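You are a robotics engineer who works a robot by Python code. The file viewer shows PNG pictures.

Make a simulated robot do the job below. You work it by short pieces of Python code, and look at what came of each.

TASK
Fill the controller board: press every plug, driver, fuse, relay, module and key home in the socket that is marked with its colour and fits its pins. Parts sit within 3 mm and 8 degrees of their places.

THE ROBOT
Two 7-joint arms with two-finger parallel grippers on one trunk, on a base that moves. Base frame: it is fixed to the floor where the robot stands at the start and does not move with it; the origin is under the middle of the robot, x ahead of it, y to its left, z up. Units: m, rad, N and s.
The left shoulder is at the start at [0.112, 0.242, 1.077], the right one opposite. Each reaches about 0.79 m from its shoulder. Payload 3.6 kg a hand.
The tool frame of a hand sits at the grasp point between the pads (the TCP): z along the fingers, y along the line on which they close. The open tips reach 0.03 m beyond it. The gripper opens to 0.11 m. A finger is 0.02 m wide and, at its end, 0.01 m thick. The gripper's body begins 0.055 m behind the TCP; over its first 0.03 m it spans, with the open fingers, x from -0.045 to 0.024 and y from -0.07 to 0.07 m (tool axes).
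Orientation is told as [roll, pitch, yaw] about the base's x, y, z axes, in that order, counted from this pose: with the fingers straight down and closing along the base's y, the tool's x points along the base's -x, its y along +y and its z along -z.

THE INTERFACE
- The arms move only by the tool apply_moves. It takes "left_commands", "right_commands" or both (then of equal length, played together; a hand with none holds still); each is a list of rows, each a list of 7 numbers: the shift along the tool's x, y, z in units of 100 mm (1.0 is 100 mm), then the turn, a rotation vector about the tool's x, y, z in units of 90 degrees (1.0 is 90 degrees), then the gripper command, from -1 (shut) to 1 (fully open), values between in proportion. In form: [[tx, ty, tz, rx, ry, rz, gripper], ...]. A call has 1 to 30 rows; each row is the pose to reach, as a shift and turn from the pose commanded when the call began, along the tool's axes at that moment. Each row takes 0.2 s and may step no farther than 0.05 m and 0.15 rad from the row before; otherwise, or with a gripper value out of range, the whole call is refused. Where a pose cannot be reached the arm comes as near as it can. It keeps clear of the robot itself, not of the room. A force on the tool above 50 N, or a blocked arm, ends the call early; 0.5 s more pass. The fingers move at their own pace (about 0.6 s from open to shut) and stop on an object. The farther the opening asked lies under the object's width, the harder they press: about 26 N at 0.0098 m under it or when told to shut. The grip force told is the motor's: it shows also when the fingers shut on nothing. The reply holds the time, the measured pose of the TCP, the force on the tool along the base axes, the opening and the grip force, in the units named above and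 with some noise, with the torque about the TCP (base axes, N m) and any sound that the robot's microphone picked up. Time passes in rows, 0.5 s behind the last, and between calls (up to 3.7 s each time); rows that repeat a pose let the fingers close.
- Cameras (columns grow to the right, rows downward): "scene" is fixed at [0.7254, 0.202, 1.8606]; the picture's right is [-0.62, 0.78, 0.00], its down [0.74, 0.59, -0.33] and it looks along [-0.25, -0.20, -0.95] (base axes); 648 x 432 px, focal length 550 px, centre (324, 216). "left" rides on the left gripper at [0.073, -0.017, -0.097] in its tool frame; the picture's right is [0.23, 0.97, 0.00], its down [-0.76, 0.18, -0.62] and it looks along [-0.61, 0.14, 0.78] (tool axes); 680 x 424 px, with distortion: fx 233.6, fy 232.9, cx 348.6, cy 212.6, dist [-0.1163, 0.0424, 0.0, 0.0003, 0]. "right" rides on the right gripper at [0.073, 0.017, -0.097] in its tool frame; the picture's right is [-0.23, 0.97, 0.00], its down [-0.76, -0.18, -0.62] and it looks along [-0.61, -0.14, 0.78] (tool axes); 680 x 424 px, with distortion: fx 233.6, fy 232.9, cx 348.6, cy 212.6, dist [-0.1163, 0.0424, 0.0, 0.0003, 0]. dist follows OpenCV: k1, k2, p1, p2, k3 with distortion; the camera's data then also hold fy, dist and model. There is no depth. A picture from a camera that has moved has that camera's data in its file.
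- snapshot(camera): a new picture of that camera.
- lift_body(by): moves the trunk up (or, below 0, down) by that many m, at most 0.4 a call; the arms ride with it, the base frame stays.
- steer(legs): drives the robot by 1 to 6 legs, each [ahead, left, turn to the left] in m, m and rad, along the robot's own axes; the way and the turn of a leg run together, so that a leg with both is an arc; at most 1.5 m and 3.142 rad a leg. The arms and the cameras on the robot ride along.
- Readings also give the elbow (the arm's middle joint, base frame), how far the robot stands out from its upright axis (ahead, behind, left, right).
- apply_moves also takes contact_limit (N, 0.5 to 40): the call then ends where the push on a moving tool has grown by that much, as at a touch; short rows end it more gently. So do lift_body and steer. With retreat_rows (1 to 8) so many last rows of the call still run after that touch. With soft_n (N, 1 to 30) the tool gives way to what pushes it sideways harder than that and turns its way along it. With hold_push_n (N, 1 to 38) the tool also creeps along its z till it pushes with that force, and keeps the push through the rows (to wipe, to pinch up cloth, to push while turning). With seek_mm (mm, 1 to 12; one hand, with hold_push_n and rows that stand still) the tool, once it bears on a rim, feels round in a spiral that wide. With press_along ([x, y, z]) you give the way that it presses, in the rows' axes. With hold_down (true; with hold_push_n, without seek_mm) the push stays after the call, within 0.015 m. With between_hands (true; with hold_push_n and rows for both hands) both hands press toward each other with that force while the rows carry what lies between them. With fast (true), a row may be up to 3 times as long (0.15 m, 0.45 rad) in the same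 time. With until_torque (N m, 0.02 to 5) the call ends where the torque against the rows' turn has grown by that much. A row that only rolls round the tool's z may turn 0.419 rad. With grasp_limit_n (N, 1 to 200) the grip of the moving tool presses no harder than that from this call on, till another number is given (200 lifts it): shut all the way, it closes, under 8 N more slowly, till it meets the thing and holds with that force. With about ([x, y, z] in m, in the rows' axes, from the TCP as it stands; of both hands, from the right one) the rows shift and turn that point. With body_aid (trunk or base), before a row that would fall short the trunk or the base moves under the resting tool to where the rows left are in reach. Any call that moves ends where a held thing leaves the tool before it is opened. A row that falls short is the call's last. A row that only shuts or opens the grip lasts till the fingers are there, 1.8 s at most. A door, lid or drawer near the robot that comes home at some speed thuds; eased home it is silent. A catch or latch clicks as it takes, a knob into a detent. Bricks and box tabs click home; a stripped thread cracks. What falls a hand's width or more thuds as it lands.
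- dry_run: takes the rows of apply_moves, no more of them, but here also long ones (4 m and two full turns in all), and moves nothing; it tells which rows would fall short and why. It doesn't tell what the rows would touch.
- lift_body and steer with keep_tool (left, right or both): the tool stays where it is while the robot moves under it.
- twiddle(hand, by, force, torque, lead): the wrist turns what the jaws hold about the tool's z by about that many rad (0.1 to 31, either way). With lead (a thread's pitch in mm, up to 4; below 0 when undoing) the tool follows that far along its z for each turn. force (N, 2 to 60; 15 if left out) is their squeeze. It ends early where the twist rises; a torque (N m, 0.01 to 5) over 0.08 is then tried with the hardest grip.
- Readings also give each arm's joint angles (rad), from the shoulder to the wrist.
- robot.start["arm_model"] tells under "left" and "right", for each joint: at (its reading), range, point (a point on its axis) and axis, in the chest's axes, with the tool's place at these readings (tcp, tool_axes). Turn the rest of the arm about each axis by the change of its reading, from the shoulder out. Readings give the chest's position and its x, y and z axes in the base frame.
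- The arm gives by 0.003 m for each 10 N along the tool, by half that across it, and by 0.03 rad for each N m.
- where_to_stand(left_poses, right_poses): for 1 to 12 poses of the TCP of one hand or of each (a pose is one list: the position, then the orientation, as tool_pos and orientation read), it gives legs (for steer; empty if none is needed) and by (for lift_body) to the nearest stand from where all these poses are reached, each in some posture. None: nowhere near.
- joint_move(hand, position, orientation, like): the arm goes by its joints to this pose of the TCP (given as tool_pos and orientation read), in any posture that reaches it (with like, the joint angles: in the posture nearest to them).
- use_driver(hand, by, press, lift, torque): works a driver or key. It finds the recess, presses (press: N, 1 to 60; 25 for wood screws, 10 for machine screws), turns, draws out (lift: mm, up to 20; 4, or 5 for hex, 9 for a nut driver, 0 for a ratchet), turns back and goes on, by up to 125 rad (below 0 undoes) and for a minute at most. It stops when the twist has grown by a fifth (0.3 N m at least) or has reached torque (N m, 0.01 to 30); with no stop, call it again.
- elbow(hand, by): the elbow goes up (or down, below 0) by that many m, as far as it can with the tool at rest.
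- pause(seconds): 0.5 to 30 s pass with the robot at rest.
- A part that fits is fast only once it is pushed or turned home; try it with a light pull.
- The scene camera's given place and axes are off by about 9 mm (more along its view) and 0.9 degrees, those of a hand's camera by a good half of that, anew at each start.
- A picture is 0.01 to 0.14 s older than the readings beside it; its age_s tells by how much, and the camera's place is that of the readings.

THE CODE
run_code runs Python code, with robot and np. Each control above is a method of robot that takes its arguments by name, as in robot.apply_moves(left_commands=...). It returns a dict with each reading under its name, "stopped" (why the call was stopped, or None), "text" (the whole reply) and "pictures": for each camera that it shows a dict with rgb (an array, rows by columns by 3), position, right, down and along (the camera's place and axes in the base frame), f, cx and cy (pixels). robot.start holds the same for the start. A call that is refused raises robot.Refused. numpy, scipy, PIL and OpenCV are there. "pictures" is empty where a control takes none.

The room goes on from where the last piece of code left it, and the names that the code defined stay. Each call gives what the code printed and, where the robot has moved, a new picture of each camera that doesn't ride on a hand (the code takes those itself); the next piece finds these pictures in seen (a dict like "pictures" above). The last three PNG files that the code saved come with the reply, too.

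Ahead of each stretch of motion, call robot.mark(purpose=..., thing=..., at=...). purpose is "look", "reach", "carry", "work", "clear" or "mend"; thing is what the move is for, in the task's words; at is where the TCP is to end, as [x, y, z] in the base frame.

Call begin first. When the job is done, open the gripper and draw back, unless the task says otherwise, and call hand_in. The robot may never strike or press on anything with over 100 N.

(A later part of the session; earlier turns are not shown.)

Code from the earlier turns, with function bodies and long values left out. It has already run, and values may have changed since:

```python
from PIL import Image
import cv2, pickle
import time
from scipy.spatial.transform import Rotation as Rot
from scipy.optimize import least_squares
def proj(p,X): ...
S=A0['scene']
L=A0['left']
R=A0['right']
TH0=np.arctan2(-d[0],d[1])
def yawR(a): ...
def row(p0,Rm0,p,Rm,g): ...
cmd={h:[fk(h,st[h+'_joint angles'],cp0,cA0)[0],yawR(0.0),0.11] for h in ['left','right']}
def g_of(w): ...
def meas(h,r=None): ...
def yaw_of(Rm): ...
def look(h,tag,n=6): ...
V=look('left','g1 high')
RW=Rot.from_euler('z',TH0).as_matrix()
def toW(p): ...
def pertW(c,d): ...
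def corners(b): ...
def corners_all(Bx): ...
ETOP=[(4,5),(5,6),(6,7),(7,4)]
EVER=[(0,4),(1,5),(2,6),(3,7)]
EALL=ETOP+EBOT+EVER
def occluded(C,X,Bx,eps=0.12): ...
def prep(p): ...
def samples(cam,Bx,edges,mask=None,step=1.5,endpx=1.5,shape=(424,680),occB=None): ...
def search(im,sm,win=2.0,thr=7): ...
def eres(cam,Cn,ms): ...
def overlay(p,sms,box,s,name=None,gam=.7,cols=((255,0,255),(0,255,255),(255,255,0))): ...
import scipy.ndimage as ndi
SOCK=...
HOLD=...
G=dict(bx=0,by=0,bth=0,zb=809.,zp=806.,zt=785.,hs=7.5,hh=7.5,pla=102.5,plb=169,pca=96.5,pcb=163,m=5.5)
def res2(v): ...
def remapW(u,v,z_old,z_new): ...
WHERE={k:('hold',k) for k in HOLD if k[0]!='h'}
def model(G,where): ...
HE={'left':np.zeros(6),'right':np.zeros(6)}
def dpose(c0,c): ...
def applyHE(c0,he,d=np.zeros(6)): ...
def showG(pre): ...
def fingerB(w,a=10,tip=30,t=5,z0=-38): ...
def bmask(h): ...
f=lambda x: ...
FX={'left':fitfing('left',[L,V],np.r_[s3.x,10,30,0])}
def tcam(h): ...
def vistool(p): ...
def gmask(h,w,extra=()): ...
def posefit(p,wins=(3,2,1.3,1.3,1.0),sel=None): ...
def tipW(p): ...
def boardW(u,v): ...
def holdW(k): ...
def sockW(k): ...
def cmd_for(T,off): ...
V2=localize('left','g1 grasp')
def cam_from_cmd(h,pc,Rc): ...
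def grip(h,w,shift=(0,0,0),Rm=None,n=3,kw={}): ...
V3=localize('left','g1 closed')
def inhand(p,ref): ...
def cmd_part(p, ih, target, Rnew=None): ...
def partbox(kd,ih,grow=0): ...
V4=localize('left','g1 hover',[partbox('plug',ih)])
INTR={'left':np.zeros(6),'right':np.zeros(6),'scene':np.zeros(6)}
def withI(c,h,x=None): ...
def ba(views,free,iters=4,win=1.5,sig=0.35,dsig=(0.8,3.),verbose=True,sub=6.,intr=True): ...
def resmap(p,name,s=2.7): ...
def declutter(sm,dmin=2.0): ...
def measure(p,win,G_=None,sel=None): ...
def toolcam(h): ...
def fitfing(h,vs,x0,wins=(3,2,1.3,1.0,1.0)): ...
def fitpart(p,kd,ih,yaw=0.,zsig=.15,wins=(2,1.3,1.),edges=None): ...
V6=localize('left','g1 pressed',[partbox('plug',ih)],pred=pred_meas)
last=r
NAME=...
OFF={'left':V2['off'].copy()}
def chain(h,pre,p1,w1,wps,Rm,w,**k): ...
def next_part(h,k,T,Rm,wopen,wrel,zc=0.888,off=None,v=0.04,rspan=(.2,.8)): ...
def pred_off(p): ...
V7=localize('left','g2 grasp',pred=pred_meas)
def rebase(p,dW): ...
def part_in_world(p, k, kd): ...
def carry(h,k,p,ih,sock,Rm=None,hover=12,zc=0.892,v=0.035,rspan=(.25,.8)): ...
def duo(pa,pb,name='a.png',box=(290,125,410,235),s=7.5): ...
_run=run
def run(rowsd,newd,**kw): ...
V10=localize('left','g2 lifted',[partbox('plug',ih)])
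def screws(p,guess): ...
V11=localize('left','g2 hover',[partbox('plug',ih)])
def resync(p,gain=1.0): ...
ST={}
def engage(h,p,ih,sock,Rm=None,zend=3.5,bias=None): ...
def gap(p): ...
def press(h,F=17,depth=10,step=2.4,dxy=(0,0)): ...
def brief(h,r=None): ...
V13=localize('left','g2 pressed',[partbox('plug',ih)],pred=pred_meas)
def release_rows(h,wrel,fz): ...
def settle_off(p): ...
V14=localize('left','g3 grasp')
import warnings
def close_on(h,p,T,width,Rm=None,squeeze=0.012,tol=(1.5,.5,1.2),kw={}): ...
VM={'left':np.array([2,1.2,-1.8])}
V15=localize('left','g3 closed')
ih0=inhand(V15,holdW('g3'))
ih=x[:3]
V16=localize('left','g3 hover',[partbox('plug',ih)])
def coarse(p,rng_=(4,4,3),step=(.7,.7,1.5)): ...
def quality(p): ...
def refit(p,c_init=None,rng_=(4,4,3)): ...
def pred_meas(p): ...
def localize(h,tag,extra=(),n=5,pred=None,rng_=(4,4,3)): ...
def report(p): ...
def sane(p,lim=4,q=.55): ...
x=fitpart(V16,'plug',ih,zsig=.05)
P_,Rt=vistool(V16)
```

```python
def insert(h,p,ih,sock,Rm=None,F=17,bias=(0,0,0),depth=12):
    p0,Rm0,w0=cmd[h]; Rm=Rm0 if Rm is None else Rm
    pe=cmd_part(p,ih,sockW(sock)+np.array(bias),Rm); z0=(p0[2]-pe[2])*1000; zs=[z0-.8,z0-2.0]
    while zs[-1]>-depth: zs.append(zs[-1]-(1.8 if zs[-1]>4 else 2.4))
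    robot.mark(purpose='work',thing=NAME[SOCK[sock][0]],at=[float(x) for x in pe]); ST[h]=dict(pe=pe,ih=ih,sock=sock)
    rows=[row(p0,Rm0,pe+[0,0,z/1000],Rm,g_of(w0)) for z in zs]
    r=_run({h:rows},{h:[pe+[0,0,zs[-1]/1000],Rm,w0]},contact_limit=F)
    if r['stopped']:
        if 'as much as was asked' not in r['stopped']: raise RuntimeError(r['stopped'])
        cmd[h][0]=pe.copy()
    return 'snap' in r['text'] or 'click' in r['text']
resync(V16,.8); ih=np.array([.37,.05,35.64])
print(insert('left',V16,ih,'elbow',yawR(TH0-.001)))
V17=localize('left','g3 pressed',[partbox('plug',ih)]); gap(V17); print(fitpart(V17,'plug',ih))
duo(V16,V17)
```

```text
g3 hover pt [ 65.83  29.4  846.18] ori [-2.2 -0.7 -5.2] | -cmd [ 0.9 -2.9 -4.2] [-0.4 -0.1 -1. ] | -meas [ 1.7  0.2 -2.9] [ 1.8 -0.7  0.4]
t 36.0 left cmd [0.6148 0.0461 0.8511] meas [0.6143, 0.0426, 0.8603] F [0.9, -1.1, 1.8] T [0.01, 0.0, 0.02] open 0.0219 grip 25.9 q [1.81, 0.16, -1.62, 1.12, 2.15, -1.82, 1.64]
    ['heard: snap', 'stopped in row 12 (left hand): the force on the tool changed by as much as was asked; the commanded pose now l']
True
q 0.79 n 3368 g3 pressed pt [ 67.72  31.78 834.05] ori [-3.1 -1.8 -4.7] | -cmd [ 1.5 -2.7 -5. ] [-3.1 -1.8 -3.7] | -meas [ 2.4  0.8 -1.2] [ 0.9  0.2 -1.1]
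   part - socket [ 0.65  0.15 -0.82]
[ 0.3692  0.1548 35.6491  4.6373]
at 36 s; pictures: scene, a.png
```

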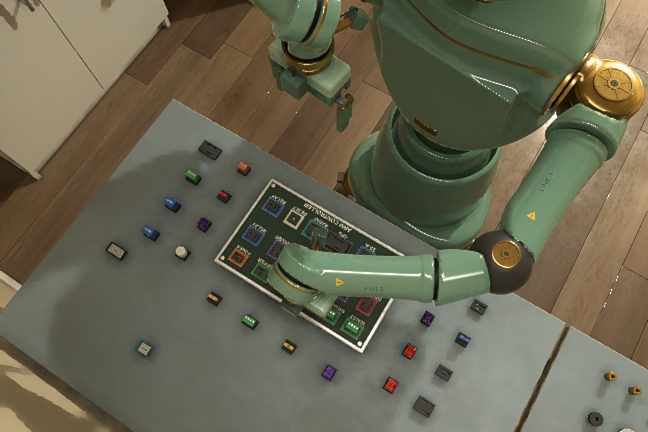

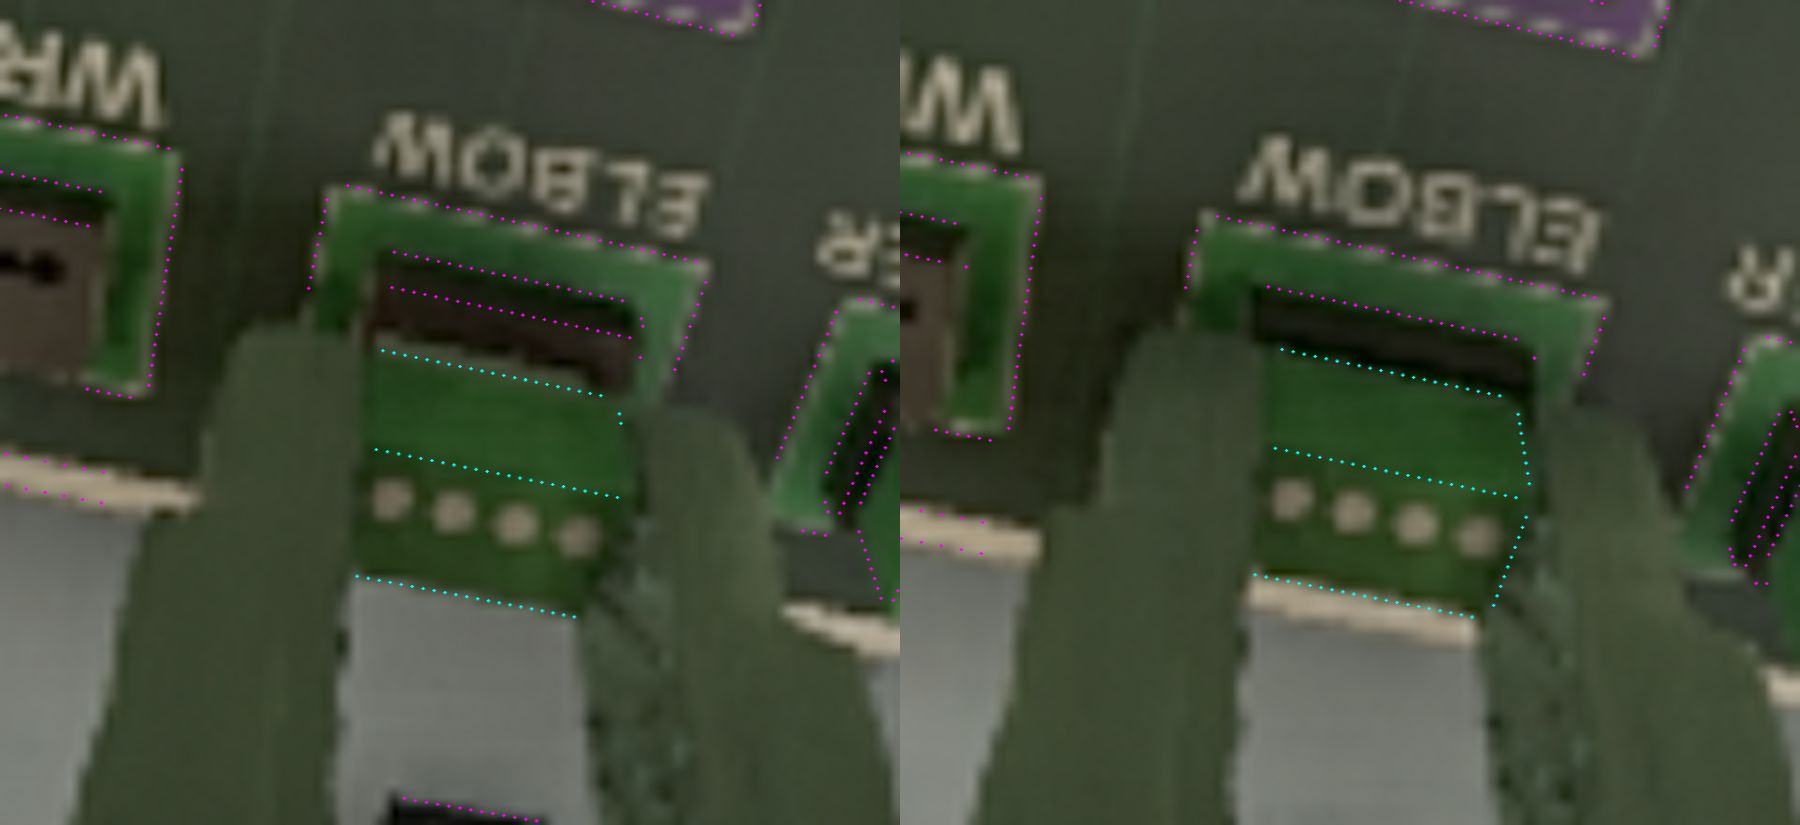

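```python
WHERE['g3']=('sock','elbow'); settle_off(V17)
G.update(pa_drv=10.1,pb_drv=7.6,ph_drv=15.,da=7.5,db=6.3,dz=3.5,pa_fuse=2.6,pb_fuse=9.5,ph_fuse=13.)
def partboxes(G,kd):
    # (a,b,z0,z1,edges) about the middle of the part's seat
    if kd=='drv': return [(G['pa_drv'],G['pb_drv'],G['dz']-1.5,G['dz'],ETOP),(G['da'],G['db'],G['dz'],G['ph_drv'],ETOP+EVER)]
    if kd in('cpu','radio'): return [(G['pa_'+kd],G['pb_'+kd],0,G['ph_'+kd],[])]
    return [(G['pa_'+kd],G['pb_'+kd],0,G['ph_'+kd],EALL if kd in('plug','pow','rel','fuse') else [])]
def model(G,where):
    c,s_=np.cos(G['bth']/1000),np.sin(G['bth']/1000); th=G['bth']/1000
    def T(u,v): return G['bx']+c*u-s_*v,G['by']+s_*u+c*v
    Bx=[];E=[];N=[]
    def add(n,u,v,a,b,z0,z1,ed):
        E.extend((len(Bx),e) for e in ed); Bx.append((*T(u,v),th,a,b,z0,z1)); N.append(n)
    add('plate',0,0,G['pla'],G['plb'],G['zt'],G['zp'],ETOP); add('pcb',0,0,G['pca'],G['pcb'],G['zp'],G['zb'],[ETOP[1]])
    for k,(kd,_,_) in SOCK.items():
        u,v,a,b=G['su_'+k],G['sv_'+k],G['sa_'+kd],G['sb_'+kd]
        add('F'+k,u,v,a+G['m'],b+G['m'],G['zb'],G['zb'],ETOP); add('S'+k,u,v,a,b,G['zb'],G['zb']+G['hs'],EALL)
    for k,(kd,_,_) in HOLD.items(): add('H'+k,G['hu_'+k],G['hv_'+k],G['ha_'+kd],G['hb_'+kd],G['zt'],G['zt']+G['hh'],EALL)
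    for k,(w,n) in where.items():
        kd=HOLD[k][0] if k in HOLD else k
        if w=='hold': u,v,z=G['hu_'+n],G['hv_'+n],G['zt']+G['hh']
        elif w=='sock': u,v,z=G['su_'+n],G['sv_'+n],G['zb']+G['hs']
        else: continue
        for a,b,z0,z1,ed in partboxes(G,kd): add('P'+k,u,v,a,b,z+z0,z+z1,ed)
    return np.array(Bx),E,N
def crop_at(p,X,half=35,s=6,sms=None):
    uv=proj(p['c'],X).round().astype(int); H,W=p['rgb'].shape[:2]; x0=int(np.clip(uv[0]-half,0,W-2*half)); y0=int(np.clip(uv[1]-half,0,H-2*half))
    return overlay(p,[p['sm']] if sms is None else sms,(x0,y0,x0+2*half,y0+2*half),s)
def sheet(items,name,cols=4,**k):
    t=[crop_at(p,X,**k) for p,X in items]
    while len(t)%cols: t.append(t[0]*0)
    Image.fromarray(np.vstack([np.hstack(t[i:i+cols]) for i in range(0,len(t),cols)])).save(name)
for p in(V4,V14,V10,V,V11,V16): measure(p,1.3)
its=[(V4,holdW('p1')+[0,0,7]),(V4,holdW('r1')+[0,0,7]),(V14,holdW('r1')+[0,0,7]),(V14,holdW('p1')+[0,0,7]),(V10,holdW('p1')+[0,0,7]),(V14,holdW('fb')+[0,0,7]),(V4,holdW('fb')+[0,0,7]),(V16,holdW('fy')+[0,0,7])]
sheet(its,'a.png')
```

```text
OFF [ 1.53 -2.72 -5.89]
at 36 s; pictures: a.png
```

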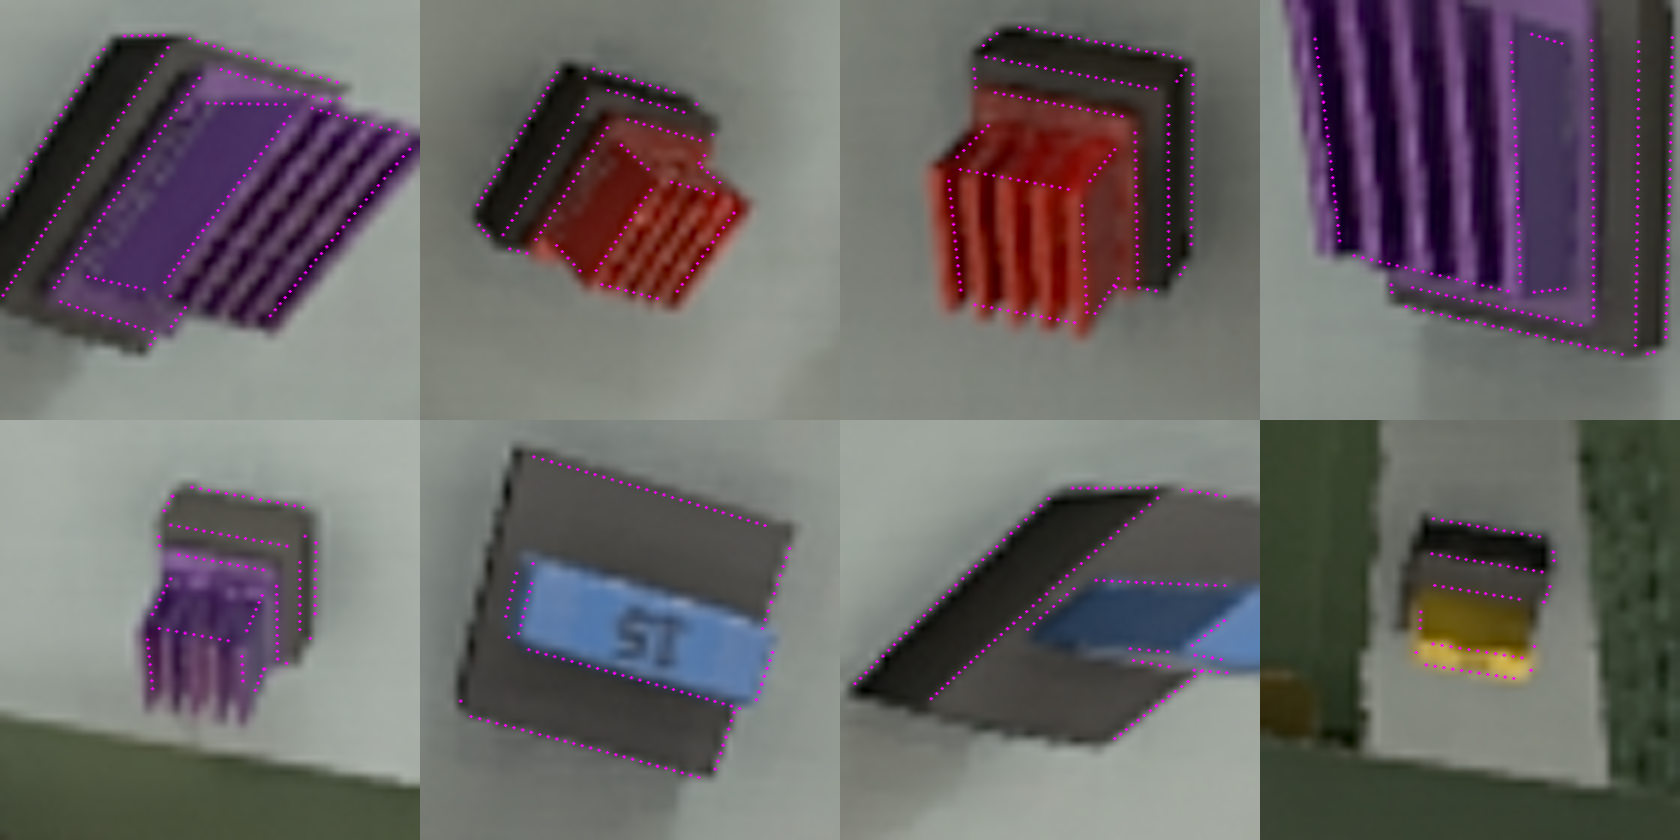

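```python
def partboxes(G,kd):
    if kd=='drv': return [(G['pa_drv'],G['pb_drv'],G['dz']-1.5,G['dz'],ETOP),(G['da'],G['db'],G['dz'],G['ph_drv'],[ETOP[0],ETOP[2]]+EVER)]
    if kd in('cpu','radio'): return [(G['pa_'+kd],G['pb_'+kd],0,G['ph_'+kd],[])]
    return [(G['pa_'+kd],G['pb_'+kd],0,G['ph_'+kd],EALL if kd in('plug','pow','rel','fuse') else [])]
G.update(ph_drv=16.5,db=6.7,ph_fuse=14,dz=3.8)
FREE=[k for k in G if k not in('pcb','pa_key','pb_key','ph_key')]
for p in(V7,V10,V11,V14,V16): p['dsig']=(6,6)
BAV=[S,L,R,V,V2,V4,V7,V10,V11,V14,V16]
t=time.time(); cov=ba(BAV,FREE,4,1.6); cov=ba(BAV,FREE,4,1.2); print(time.time()-t)
print(HE,INTR); showG(('b','z','hs','hh','pl','pc','m','d')); showG(('pa','pb','ph')); showG(('hu','hv'))
sheet(its,'a.png')
FX['left']=fitfing('left',[L,V,V2,V7,V14],FX['left'],(1.3,1,1))
for p,k in((V3,'g1'),(V15,'g3')): refit(p,pred_meas(p)); print(fitpart(p,'plug',inhand(p,holdW(k)),zsig=.05))
for p,k in((V6,'waist'),(V13,'shoulder'),(V17,'elbow')): refit(p,pred_meas(p)); print(inhand(p,sockW(k)),fitpart(p,'plug',inhand(p,sockW(k)),zsig=.05))
```

```text
[0.123, 0.282, 0.215, 0.255, 0.255, 0.235, 0.261, 0.267, 0.224, 0.259, 0.223] step 0.179
[0.118, 0.272, 0.204, 0.249, 0.246, 0.227, 0.245, 0.257, 0.216, 0.234, 0.216] step 0.066
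26.447084188461304
{'left': array([-2.2739, -2.2392, -1.1308, -0.1057,  1.075 , -0.9844]), 'right': array([ 3.3827,  0.5562, -1.6937, -1.2423,  0.3105,  1.7996]), 'scene': array([ -5.5619,   3.0577,  13.6423,  -3.748 , -15.6188,   2.3117])} {'left': array([ 0.059 , -0.0053, -0.1784, -0.2713,  0.0035,  0.0144]), 'right': array([ 0.152 , -0.069 , -0.311 , -0.6191, -0.0522, -0.0142]), 'scene': array([ 1.2061,  0.    ,  0.1424, -0.1952,  0.    ,  0.    ])}
{'bx': -5.86, 'by': 3.43, 'bth': -0.52, 'zb': 817.07, 'zp': 814.19, 'zt': 797.14, 'hs': 7.51, 'hh': 8.34, 'pla': 100.9, 'plb': 165.87, 'pca': 95.06, 'pcb': 160.0, 'm': 5.57, 'da': 7.9, 'db': 6.91, 'dz': 2.99}
{'pa_plug': 6.15, 'pb_plug': 11.11, 'ph_plug': 16.2, 'pa_pow': 6.51, 'pb_pow': 8.46, 'ph_pow': 15.91, 'pa_drv': 10.35, 'pb_drv': 7.63, 'ph_drv': 15.98, 'pa_rel': 7.52, 'pb_rel': 10.78, 'ph_rel': 21.89, 'pa_fuse': 2.57, 'pb_fuse': 9.25, 'ph_fuse': 12.69, 'pa_key': 9.0, 'pb_key': 9.0, 'ph_key': 16.0}
{'hu_g1': -90.04, 'hv_g1': 234.54, 'hu_g2': -90.02, 'hv_g2': 309.84, 'hu_g3': 50.48, 'hv_g3': 309.51, 'hu_g4': 160.56, 'hv_g4': -41.73, 'hu_g5': -18.84, 'hv_g5': -306.69, 'hu_or': -89.94, 'hv_or': -228.92, 'hu_p1': -19.77, 'hv_p1': 238.02, 'hu_r1': 50.48, 'hv_r1': 237.9, 'hu_r2': 120.77, 'hv_r2': 237.85, 'hu_p2': 161.05, 'hv_p2': 132.22, 'hu_p3': 50.13, 'hv_p3': -228.2, 'hu_b1': 50.37, 'hv_b1': -307.01, 'hu_b2': 120.42, 'hv_b2': -307.12, 'hu_fb': -19.73, 'hv_fb': 311.57, 'hu_fy': 160.78, 'hv_fy': 45.38, 'hu_ft': 160.72, 'hv_ft': -125.13, 'hu_fr': -20.04, 'hv_fr': -229.61, 'hu_key': 120.43, 'hv_key': -229.66, 'hu_hcpu': -90.4, 'hv_hcpu': -315.45, 'hu_hradio': 120.66, 'hv_hradio': 306.93}
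[-3.0948 -4.0684 -3.4725 -0.1827  1.9044 -1.6527  9.7519 30.001   0.889 ] 59.13947908337699
q 0.81 n 1911 g1 closed pt [-95.31 238.38 812.72] ori [0.1 0.8 0.7] | -cmd [ 2.3  1.7 -0.6] [0.1 0.8 0.7] | -meas [ 2.1  2.2 -1.1] [ 0.1 -0.2  0.3]
[ 0.4905 -0.1129 32.2373 -1.5877]
q 0.79 n 1352 g3 closed pt [ 45.22 312.91 815.55] ori [ 1.5 -0.6 -5.8] | -cmd [ 1.9 -1.5 -3.6] [ 1.5 -0.6 -5.8] | -meas [ 0.9  2.5 -2. ] [-0.5 -3.6 -1.2]
[ 0.7069 -0.0524 35.0722  4.7551]
q 0.84 n 3299 g1 pressed pt [ 67.4  131.41 831.76] ori [-1.2 -3.2  0.7] | -cmd [ 3.9  0.6 -5.4] [-1.2 -3.2 -2.3] | -meas [ 1.8  0.7 -1.9] [-0.2  0.8 -0.6]
[ 0.9062  0.1112 32.1786] [ 0.6501  0.1111 32.1813  2.4627]
q 0.86 n 3601 g2 pressed pt [ 65.95  81.58 832.01] ori [-1.4  2.5 -3.2] | -cmd [ 0.3 -1.7 -3.2] [-1.4  2.5 -3.1] | -meas [ 0.9  0.2 -1.1] [-0.4  0.5 -0.5]
[-0.5288 -0.1343 32.4294] [-0.611  -0.0541 32.4336 -0.2769]
q 0.84 n 3707 g3 pressed pt [ 67.34  31.77 834.38] ori [-4.5 -1.2 -5.6] | -cmd [ 1.1 -2.7 -4.7] [-4.5 -1.2 -4.6] | -meas [ 2.1  0.8 -0.9] [-0.5  0.8 -1.9]
[ 0.934  -0.2836 34.7998] [ 0.8682 -0.2215 34.8035  5.485 ]
at 36 s; pictures: a.png
```

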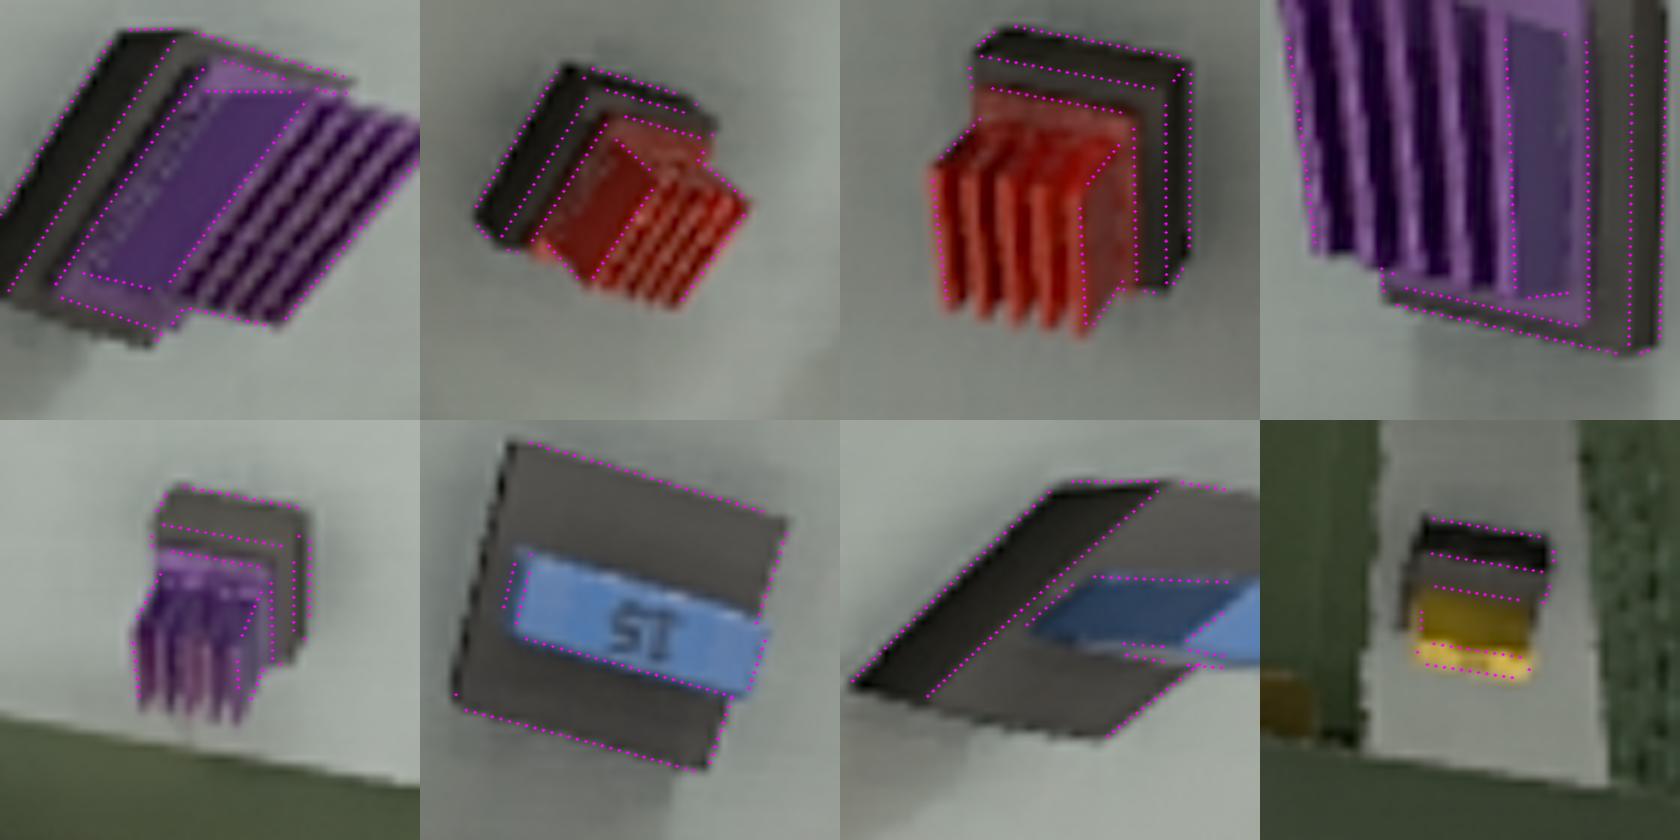

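```python
def pboxes(kd,x,rot=0.):
    out=[];E=[]
    for a,b,z0,z1,ed in partboxes(G,kd):
        # tool z points down: a box's 'top' (4..7) is at its smaller z
        E+=[(len(out),e) for e in ed]; out.append([x[0],x[1],rot+(x[3]/1000 if len(x)>3 else 0),a,b,x[2]-z0,x[2]-z1])
    return np.array(out),E
def srt(B): B=B.copy(); B[:,5:7]=np.sort(B[:,5:7],1); return B
def fitpart(p,kd,ih,yaw=0.,zsig=.05,wins=(2,1.3,1.),rot=0.,y0=None,ysig=.2):
    h=p['hand']; c=tcam(h); w=p['read'][h+'_opening']*1000+FX[h][8]; x0=np.r_[ih[:3],yaw]
    if y0 is not None: x0[1]=y0
    x=x0.copy(); fb=np.array([[0,sg*(w/2+4.7),0,10.5,5.,-60,30.5] for sg in(-1,1)])
    for win in wins:
        B,E=pboxes(kd,x,rot); sm=declutter(samples(c,B,E,occB=np.r_[srt(B),fb]),1.7); ms=search(prep(p),sm,win,5)
        s_=least_squares(lambda x:np.r_[eres(c,corners_all(pboxes(kd,x,rot)[0]),ms)/.35/1.7,(x-x0)/[1,ysig,zsig,10]],x,loss='soft_l1'); x=s_.x
    p['psm']=sm; return x
def extra_of(kd,ih,rot=0.): return list(srt(pboxes(kd,ih,rot)[0]))+[np.array([ih[0],ih[1],rot,G['pa_'+kd],G['pb_'+kd],ih[2]-1,ih[2]+4])]
WID={'plug':.0222,'pow':.017,'drv':.014,'fuse':.019,'rel':.0215,'key':.019}
TIP={'plug':10,'pow':10,'drv':10.7,'fuse':9.5,'rel':12,'key':10}
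CUR={}
def reach(h,k,wrel,**kw):
    kd=HOLD[k][0]
    next_part(h,k,holdW(k)+[0,0,TIP[kd]+.3],yawR(TH0+G['bth']/1000),max(WID[kd],2*G['hb_'+kd]/1000-.004)+.013,wrel,**kw)
    p=localize(h,k+' grasp'); print('   tips - holder',(tipW(p)-holdW(k)).round(2)); CUR[h]=dict(k=k,kd=kd,vg=p); sane(p); return p
def pick(h,width=None):
    C=CUR[h]; k,kd=C['k'],C['kd']; resync(C['vg'],.5)
    robot.mark(purpose='reach',thing=NAME[kd],at=[float(x) for x in cmd[h][0]])
    close_on(h,C['vg'],holdW(k)+[0,0,TIP[kd]],width or WID[kd])
    p=localize(h,k+' closed'); sane(p); ih0=inhand(p,holdW(k)); x=fitpart(p,kd,ih0,y0=0); print('   holder in hand',ih0.round(2),'part',x.round(2)); C.update(vc=p,ih=x[:3]); return p
def hover(h,sock,zc=.89,**kw):
    C=CUR[h]; k,kd=C['k'],C['kd']; carry(h,k,C['vc'],C['ih'],sock,Rm=yawR(TH0+G['bth']/1000),zc=zc,**kw)
    p=localize(h,k+' hover',extra_of(kd,C['ih'])); sane(p); x=fitpart(p,kd,C['ih']); P_,Rt=vistool(p)
    print('   part',x.round(2),'part - socket',(P_+Rt@x[:3]-sockW(sock)).round(2)); C.update(vh=p,sock=sock,ih2=x[:3]); return p
def seat(h,ih=None,F=17,**kw):
    C=CUR[h]; k,kd=C['k'],C['kd']; resync(C['vh'],.6)
    if ih is None:
        assert np.abs(C['ih']-C['ih2']).max()<.6,'part moved in hand'
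        ih=(C['ih']+C['ih2'])/2
    ok=insert(h,C['vh'],ih,C['sock'],yawR(TH0+G['bth']/1000),F=F,**kw)
    p=localize(h,k+' pressed',extra_of(kd,ih)); d=gap(p); print('   part',fitpart(p,kd,ih).round(2),'snap',ok); C.update(vp=p,ok=ok)
    if ok and abs(d[2])<1.3: WHERE[k]=('sock',C['sock']); settle_off(p)
    else: C['ok']=False; print('NOT SEATED')
    return C['ok']
def trio(h,name='a.png',keys=('vg','vc','vh','vp'),s=4.5):
    C=CUR[h]; box=(300,120,400,225) if h=='left' else (297,120,397,225)
    Image.fromarray(np.hstack([overlay(C[k],[C[k]['sm'],C[k].get('psm')],box,s) for k in keys if k in C])).save(name)
settle_off(V17)
reach('left','r2',0.032)
pick('left'); trio('left',s=8)
```

```text
OFF [ 1.15 -2.73 -5.56]
t 38.8 left cmd [0.6376 0.2597 0.847 ] meas [0.6356, 0.2569, 0.8433] F [-0.8, -0.5, 0.6] T [0.01, 0.0, 0.01] open 0.0292 grip 0.0 q [1.74, 0.62, -1.55, 1.22, 2.09, -1.83, 1.3]
q 0.70 n 1492 r2 grasp pt [114.06 243.28 816.91] ori [-5.1  3.   2.1] | -cmd [ 0.2 -0.7 -5.1] [-5.1  3.   2.6] | -meas [ 2.5  2.  -1.4] [-1.1  2.  -0.3]
   tips - holder [-0.98  2.06 11.43]
r2 grasp pt [114.06 243.28 816.91] ori [-5.1  3.   2.1] | -cmd [ 0.2 -0.6 -5.1] [-2.6  1.5  1.3] | -meas [ 2.5  2.  -1.4] [-1.1  2.  -0.3]
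shift [ 0.98 -2.06 -0.73]
t 39.8 left cmd [0.6389 0.2578 0.8463] meas [0.6371, 0.2566, 0.8419] F [-0.1, 0.7, 0.8] T [0.0, -0.01, 0.01] open 0.0145 grip 25.4 q [1.74, 0.61, -1.55, 1.21, 2.09, -1.83, 1.3]
q 0.69 n 1454 r2 closed pt [114.84 241.33 815.44] ori [-4.7  2.4  2.7] | -cmd [ 0.  -0.5 -5.9] [-2.1  0.9  1.9] | -meas [ 1.9  0.5 -1.5] [-0.7 -0.6 -0.6]
   holder in hand [-0.22 -0.07 34.96] part [ 0.36  0.54 34.96  2.99]
at 40 s; pictures: scene, a.png
```

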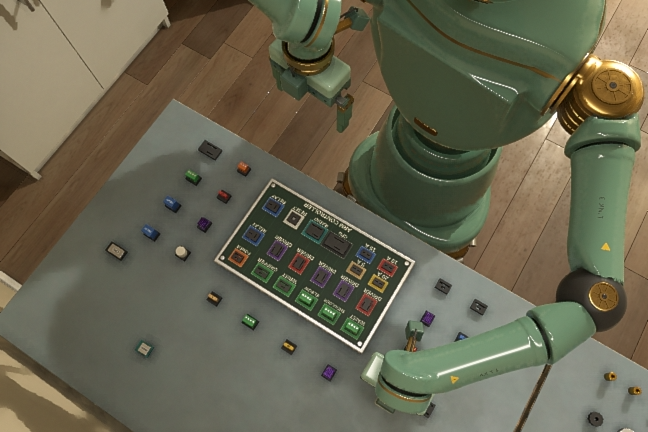

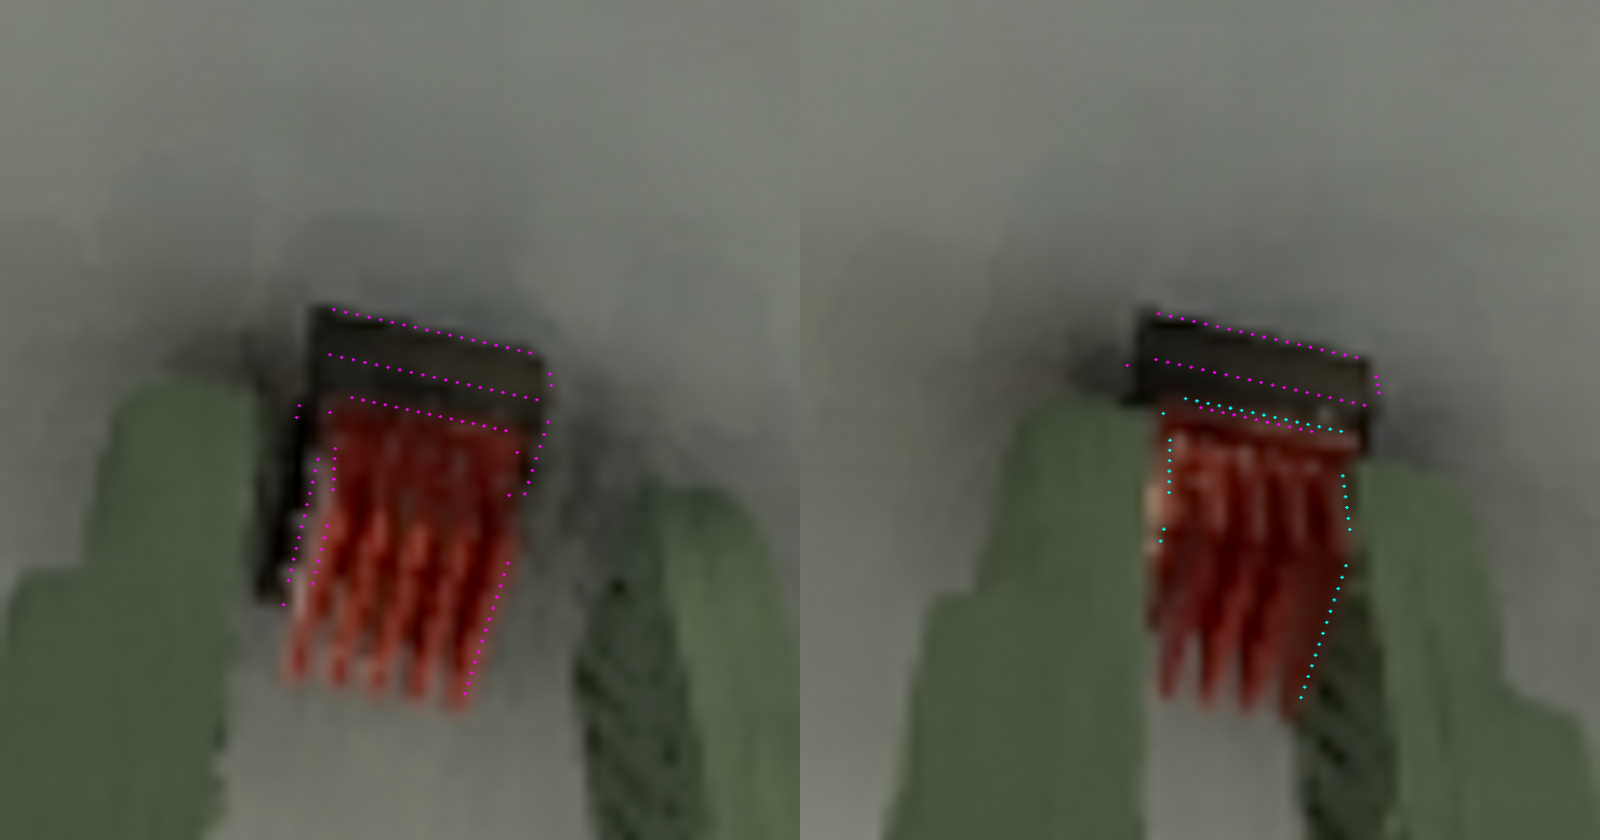

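```python
def pick(h,width=None):
    C=CUR[h]; k,kd=C['k'],C['kd']; resync(C['vg'],.5)
    robot.mark(purpose='reach',thing=NAME[kd],at=[float(x) for x in cmd[h][0]])
    close_on(h,C['vg'],holdW(k)+[0,0,TIP[kd]],width or WID[kd])
    p=localize(h,k+' closed'); sane(p); ih0=inhand(p,holdW(k)); x=fitpart(p,kd,ih0,y0=0); print('   holder in hand',ih0.round(2),'part',x.round(2))
    C.update(vc=p,ih=np.array([ih0[0],0.,ih0[2]]),fit=x[:3]); return p
def hover(h,sock,zc=.89,**kw):
    C=CUR[h]; k,kd=C['k'],C['kd']; carry(h,k,C['vc'],C['ih'],sock,Rm=yawR(TH0+G['bth']/1000),zc=zc,**kw)
    p=localize(h,k+' hover',extra_of(kd,C['ih'])); sane(p); x=fitpart(p,kd,C['ih'],y0=0); P_,Rt=vistool(p)
    print('   part',x.round(2),'part - socket',(P_+Rt@C['ih']-sockW(sock)).round(2)); C.update(vh=p,sock=sock,fit2=x[:3]); return p
def seat(h,ih=None,F=17,**kw):
    C=CUR[h]; k,kd=C['k'],C['kd']; resync(C['vh'],.6)
    if ih is None:
        assert np.abs(C['fit']-C['fit2']).max()<.7,'part moved in hand'
        ih=C['ih']
    ok=insert(h,C['vh'],ih,C['sock'],yawR(TH0+G['bth']/1000),F=F,**kw)
    p=localize(h,k+' pressed',extra_of(kd,ih)); d=gap(p); print('   part',fitpart(p,kd,ih,y0=0).round(2),'snap',ok); C.update(vp=p,ok=ok)
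    if ok and abs(d[2])<1.3: WHERE[k]=('sock',C['sock']); settle_off(p)
    else: C['ok']=False; print('NOT SEATED')
    return C['ok']
WID['drv']=.015
C=CUR['left']; C['fit']=C['ih'].copy(); C['ih']=np.array([-.1,0.05,34.96])
hover('left','d4'); trio('left',keys=('vc','vh'),s=8)
```

```text
t 43.0 left cmd [ 0.5695 -0.0121  0.8774] meas [0.5676, -0.0157, 0.8713] F [0.1, -0.5, 0.4] T [-0.02, 0.01, 0.01] open 0.0145 grip 26.2 q [1.85, 0.08, -1.65, 1.23, 2.19, -1.83, 1.84]
q 0.72 n 3543 r2 hover pt [ 13.74 -20.2  846.34] ori [ 0.7  4.5 -4.1] | -cmd [-0.6 -2.2 -6.1] [ 0.7  4.5 -3.6] | -meas [1.9 1.1 0. ] [-0.3 -1.5 -2.5]
   part [ 0.37  0.27 34.96 -2.15] part - socket [-0.64 -1.68 11.8 ]
at 43 s; pictures: scene, a.png
```

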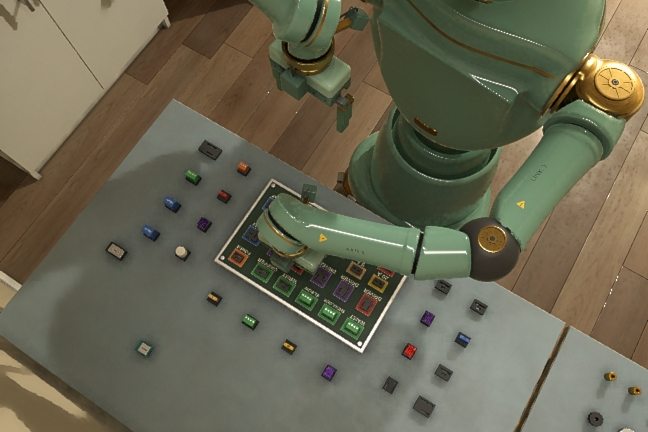

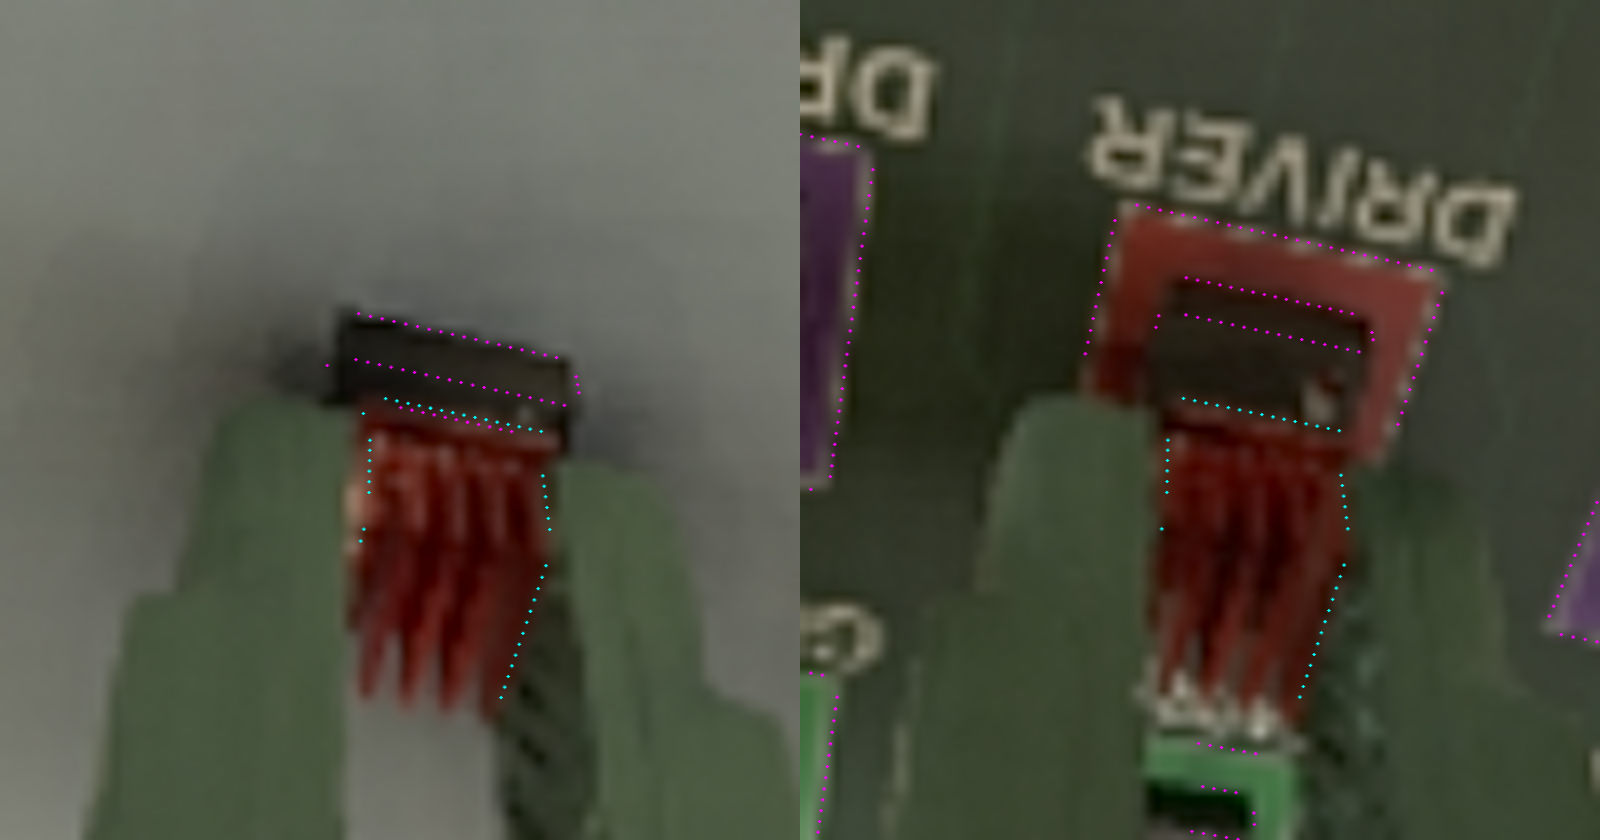

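```python
seat('left'); trio('left')
```

```text
r2 hover pt [ 13.74 -20.2  846.34] ori [ 0.7  4.5 -4.1] | -cmd [-0.5 -2.2 -6.1] [ 0.3  1.8 -1.4] | -meas [1.9 1.1 0. ] [-0.3 -1.5 -2.5]
t 46.0 left cmd [ 0.5699 -0.0104  0.8514] meas [0.5685, -0.0131, 0.8608] F [0.5, 0.8, 3.0] T [0.02, -0.01, 0.01] open 0.0145 grip 26.1 q [1.83, 0.08, -1.65, 1.23, 2.15, -1.8, 1.84]
    ['heard: snap', 'stopped in row 13 (left hand): the force on the tool changed by as much as was asked; the commanded pose now l']
q 0.70 n 3493 r2 pressed pt [ 15.07 -18.53 834.05] ori [-0.5 -0.7  1.1] | -cmd [ 0.2 -2.2 -6.6] [-0.5 -0.7  1.6] | -meas [ 1.9  0.3 -1.7] [-0.5 -0.7 -0.3]
   part - socket [ 0.74 -0.02 -0.48]
   part [ 0.6   0.18 34.96  0.01] snap True
OFF [ 0.18 -2.23 -8.06]
at 46 s; pictures: scene, a.png
```

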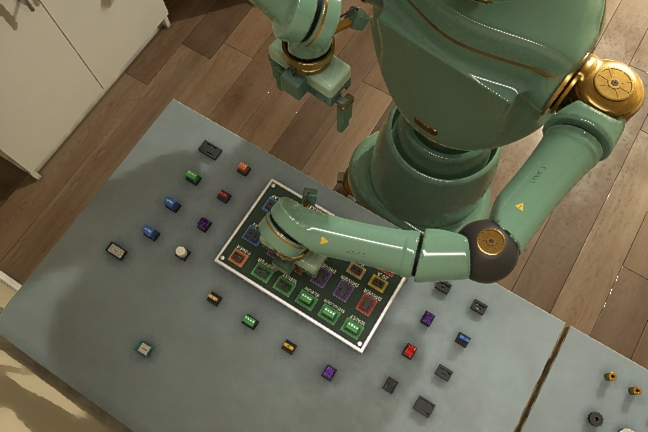

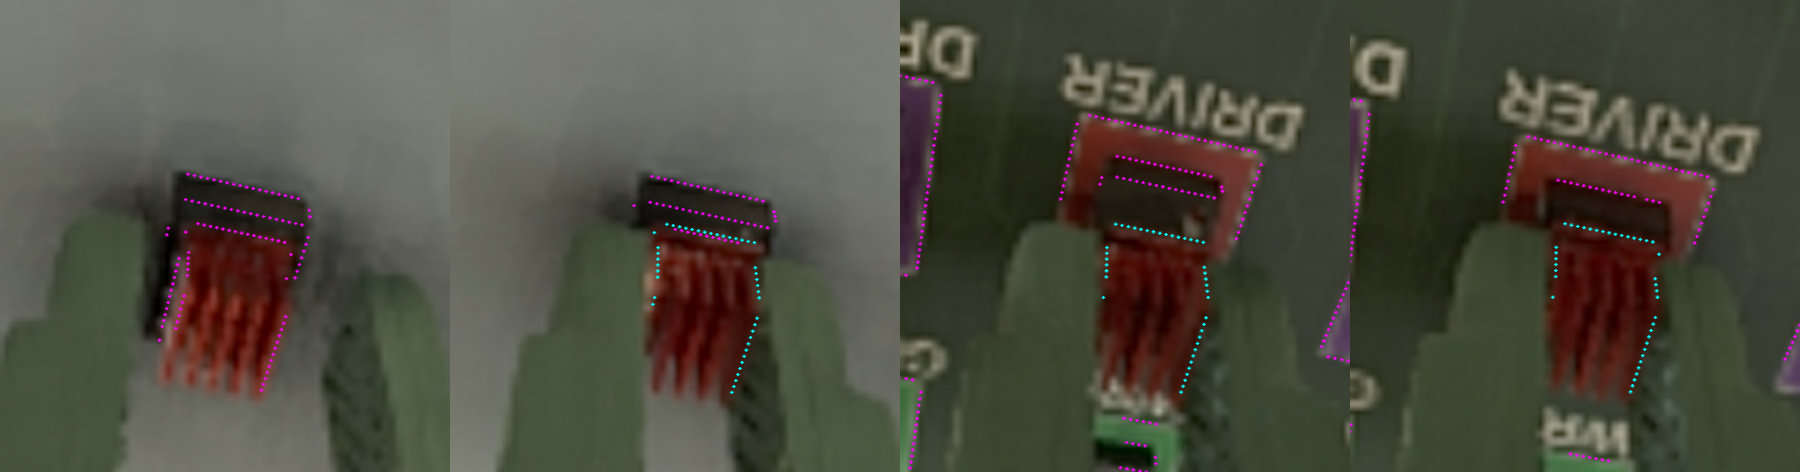

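```python
def settle_off(p):
    h=p['hand']; o=p['off'].copy(); o[2]-=last[h+'_contact_force'][2]*.45
    cmd[h][0]=cmd[h][0]+RW@o/1000; OFF[h]=np.zeros(3)
cmd['left'][0]=cmd['left'][0]+RW@OFF['left']/1000; OFF['left']=np.zeros(3)
_pick=pick
def pick(h,width=None):
    p=_pick(h,width); C=CUR[h]; C['ih'][0]+=np.clip(.5*(C['fit'][0]-C['ih'][0]),-.3,.3)+.1; return p
reach('left','r1',0.026,zc=.885)
pick('left'); hover('left','d1',zc=.895); trio('left',s=6)
```

```text
t 49.2 left cmd [0.5693 0.249  0.8415] meas [0.5654, 0.2492, 0.8429] F [0.8, -0.1, -0.2] T [-0.02, -0.01, 0.0] open 0.0296 grip 0.0 q [1.77, 0.79, -1.61, 1.62, 2.08, -1.79, 1.52]
q 0.78 n 2100 r1 grasp pt [ 44.05 243.13 817.38] ori [-0.2  1.3  0.9] | -cmd [-0.7  1.8  0.9] [-0.2  1.3  1.4] | -meas [ 3.1  1.1 -0.5] [-0.2  1.3 -0.4]
   tips - holder [-0.7   1.81 11.9 ]
r1 grasp pt [ 44.05 243.13 817.38] ori [-0.2  1.3  0.9] | -cmd [-0.7  1.8  0.9] [-0.1  0.6  0.7] | -meas [ 3.1  1.1 -0.5] [-0.2  1.3 -0.4]
shift [ 0.7  -1.81 -1.2 ]
t 50.2 left cmd [0.5702 0.2472 0.8403] meas [0.5674, 0.2477, 0.842] F [0.3, -0.4, 0.6] T [-0.01, 0.0, 0.0] open 0.0145 grip 25.9 q [1.77, 0.78, -1.61, 1.62, 2.08, -1.79, 1.51]
q 0.78 n 2050 r1 closed pt [ 44.86 241.25 816.14] ori [-0.3  2.   0.9] | -cmd [-0.6  1.8  0.9] [-0.2  1.3  0.7] | -meas [ 2.1  1.  -0.9] [-0.3  2.  -0.5]
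   holder in hand [ 0.09  0.06 35.66] part [ 0.8   0.11 35.66 -0.4 ]
t 52.2 left cmd [0.5534 0.1348 0.8714] meas [0.5506, 0.135, 0.8749] F [-0.8, 0.1, 0.7] T [0.01, -0.01, 0.01] open 0.0145 grip 25.6 q [1.87, 0.54, -1.66, 1.65, 2.16, -1.81, 1.79]
q 0.81 n 3652 r1 hover pt [ 14.39 130.45 847.55] ori [-0.8  1.3  1.3] | -cmd [-1.2  0.6  1.2] [-0.8  1.3  1.8] | -meas [ 1.6  0.1 -2.3] [-0.8  1.3 -0. ]
   part [ 0.85  0.05 35.66  1.19] part - socket [-0.62 -1.15 12.31]
at 52 s; pictures: scene, a.png
```

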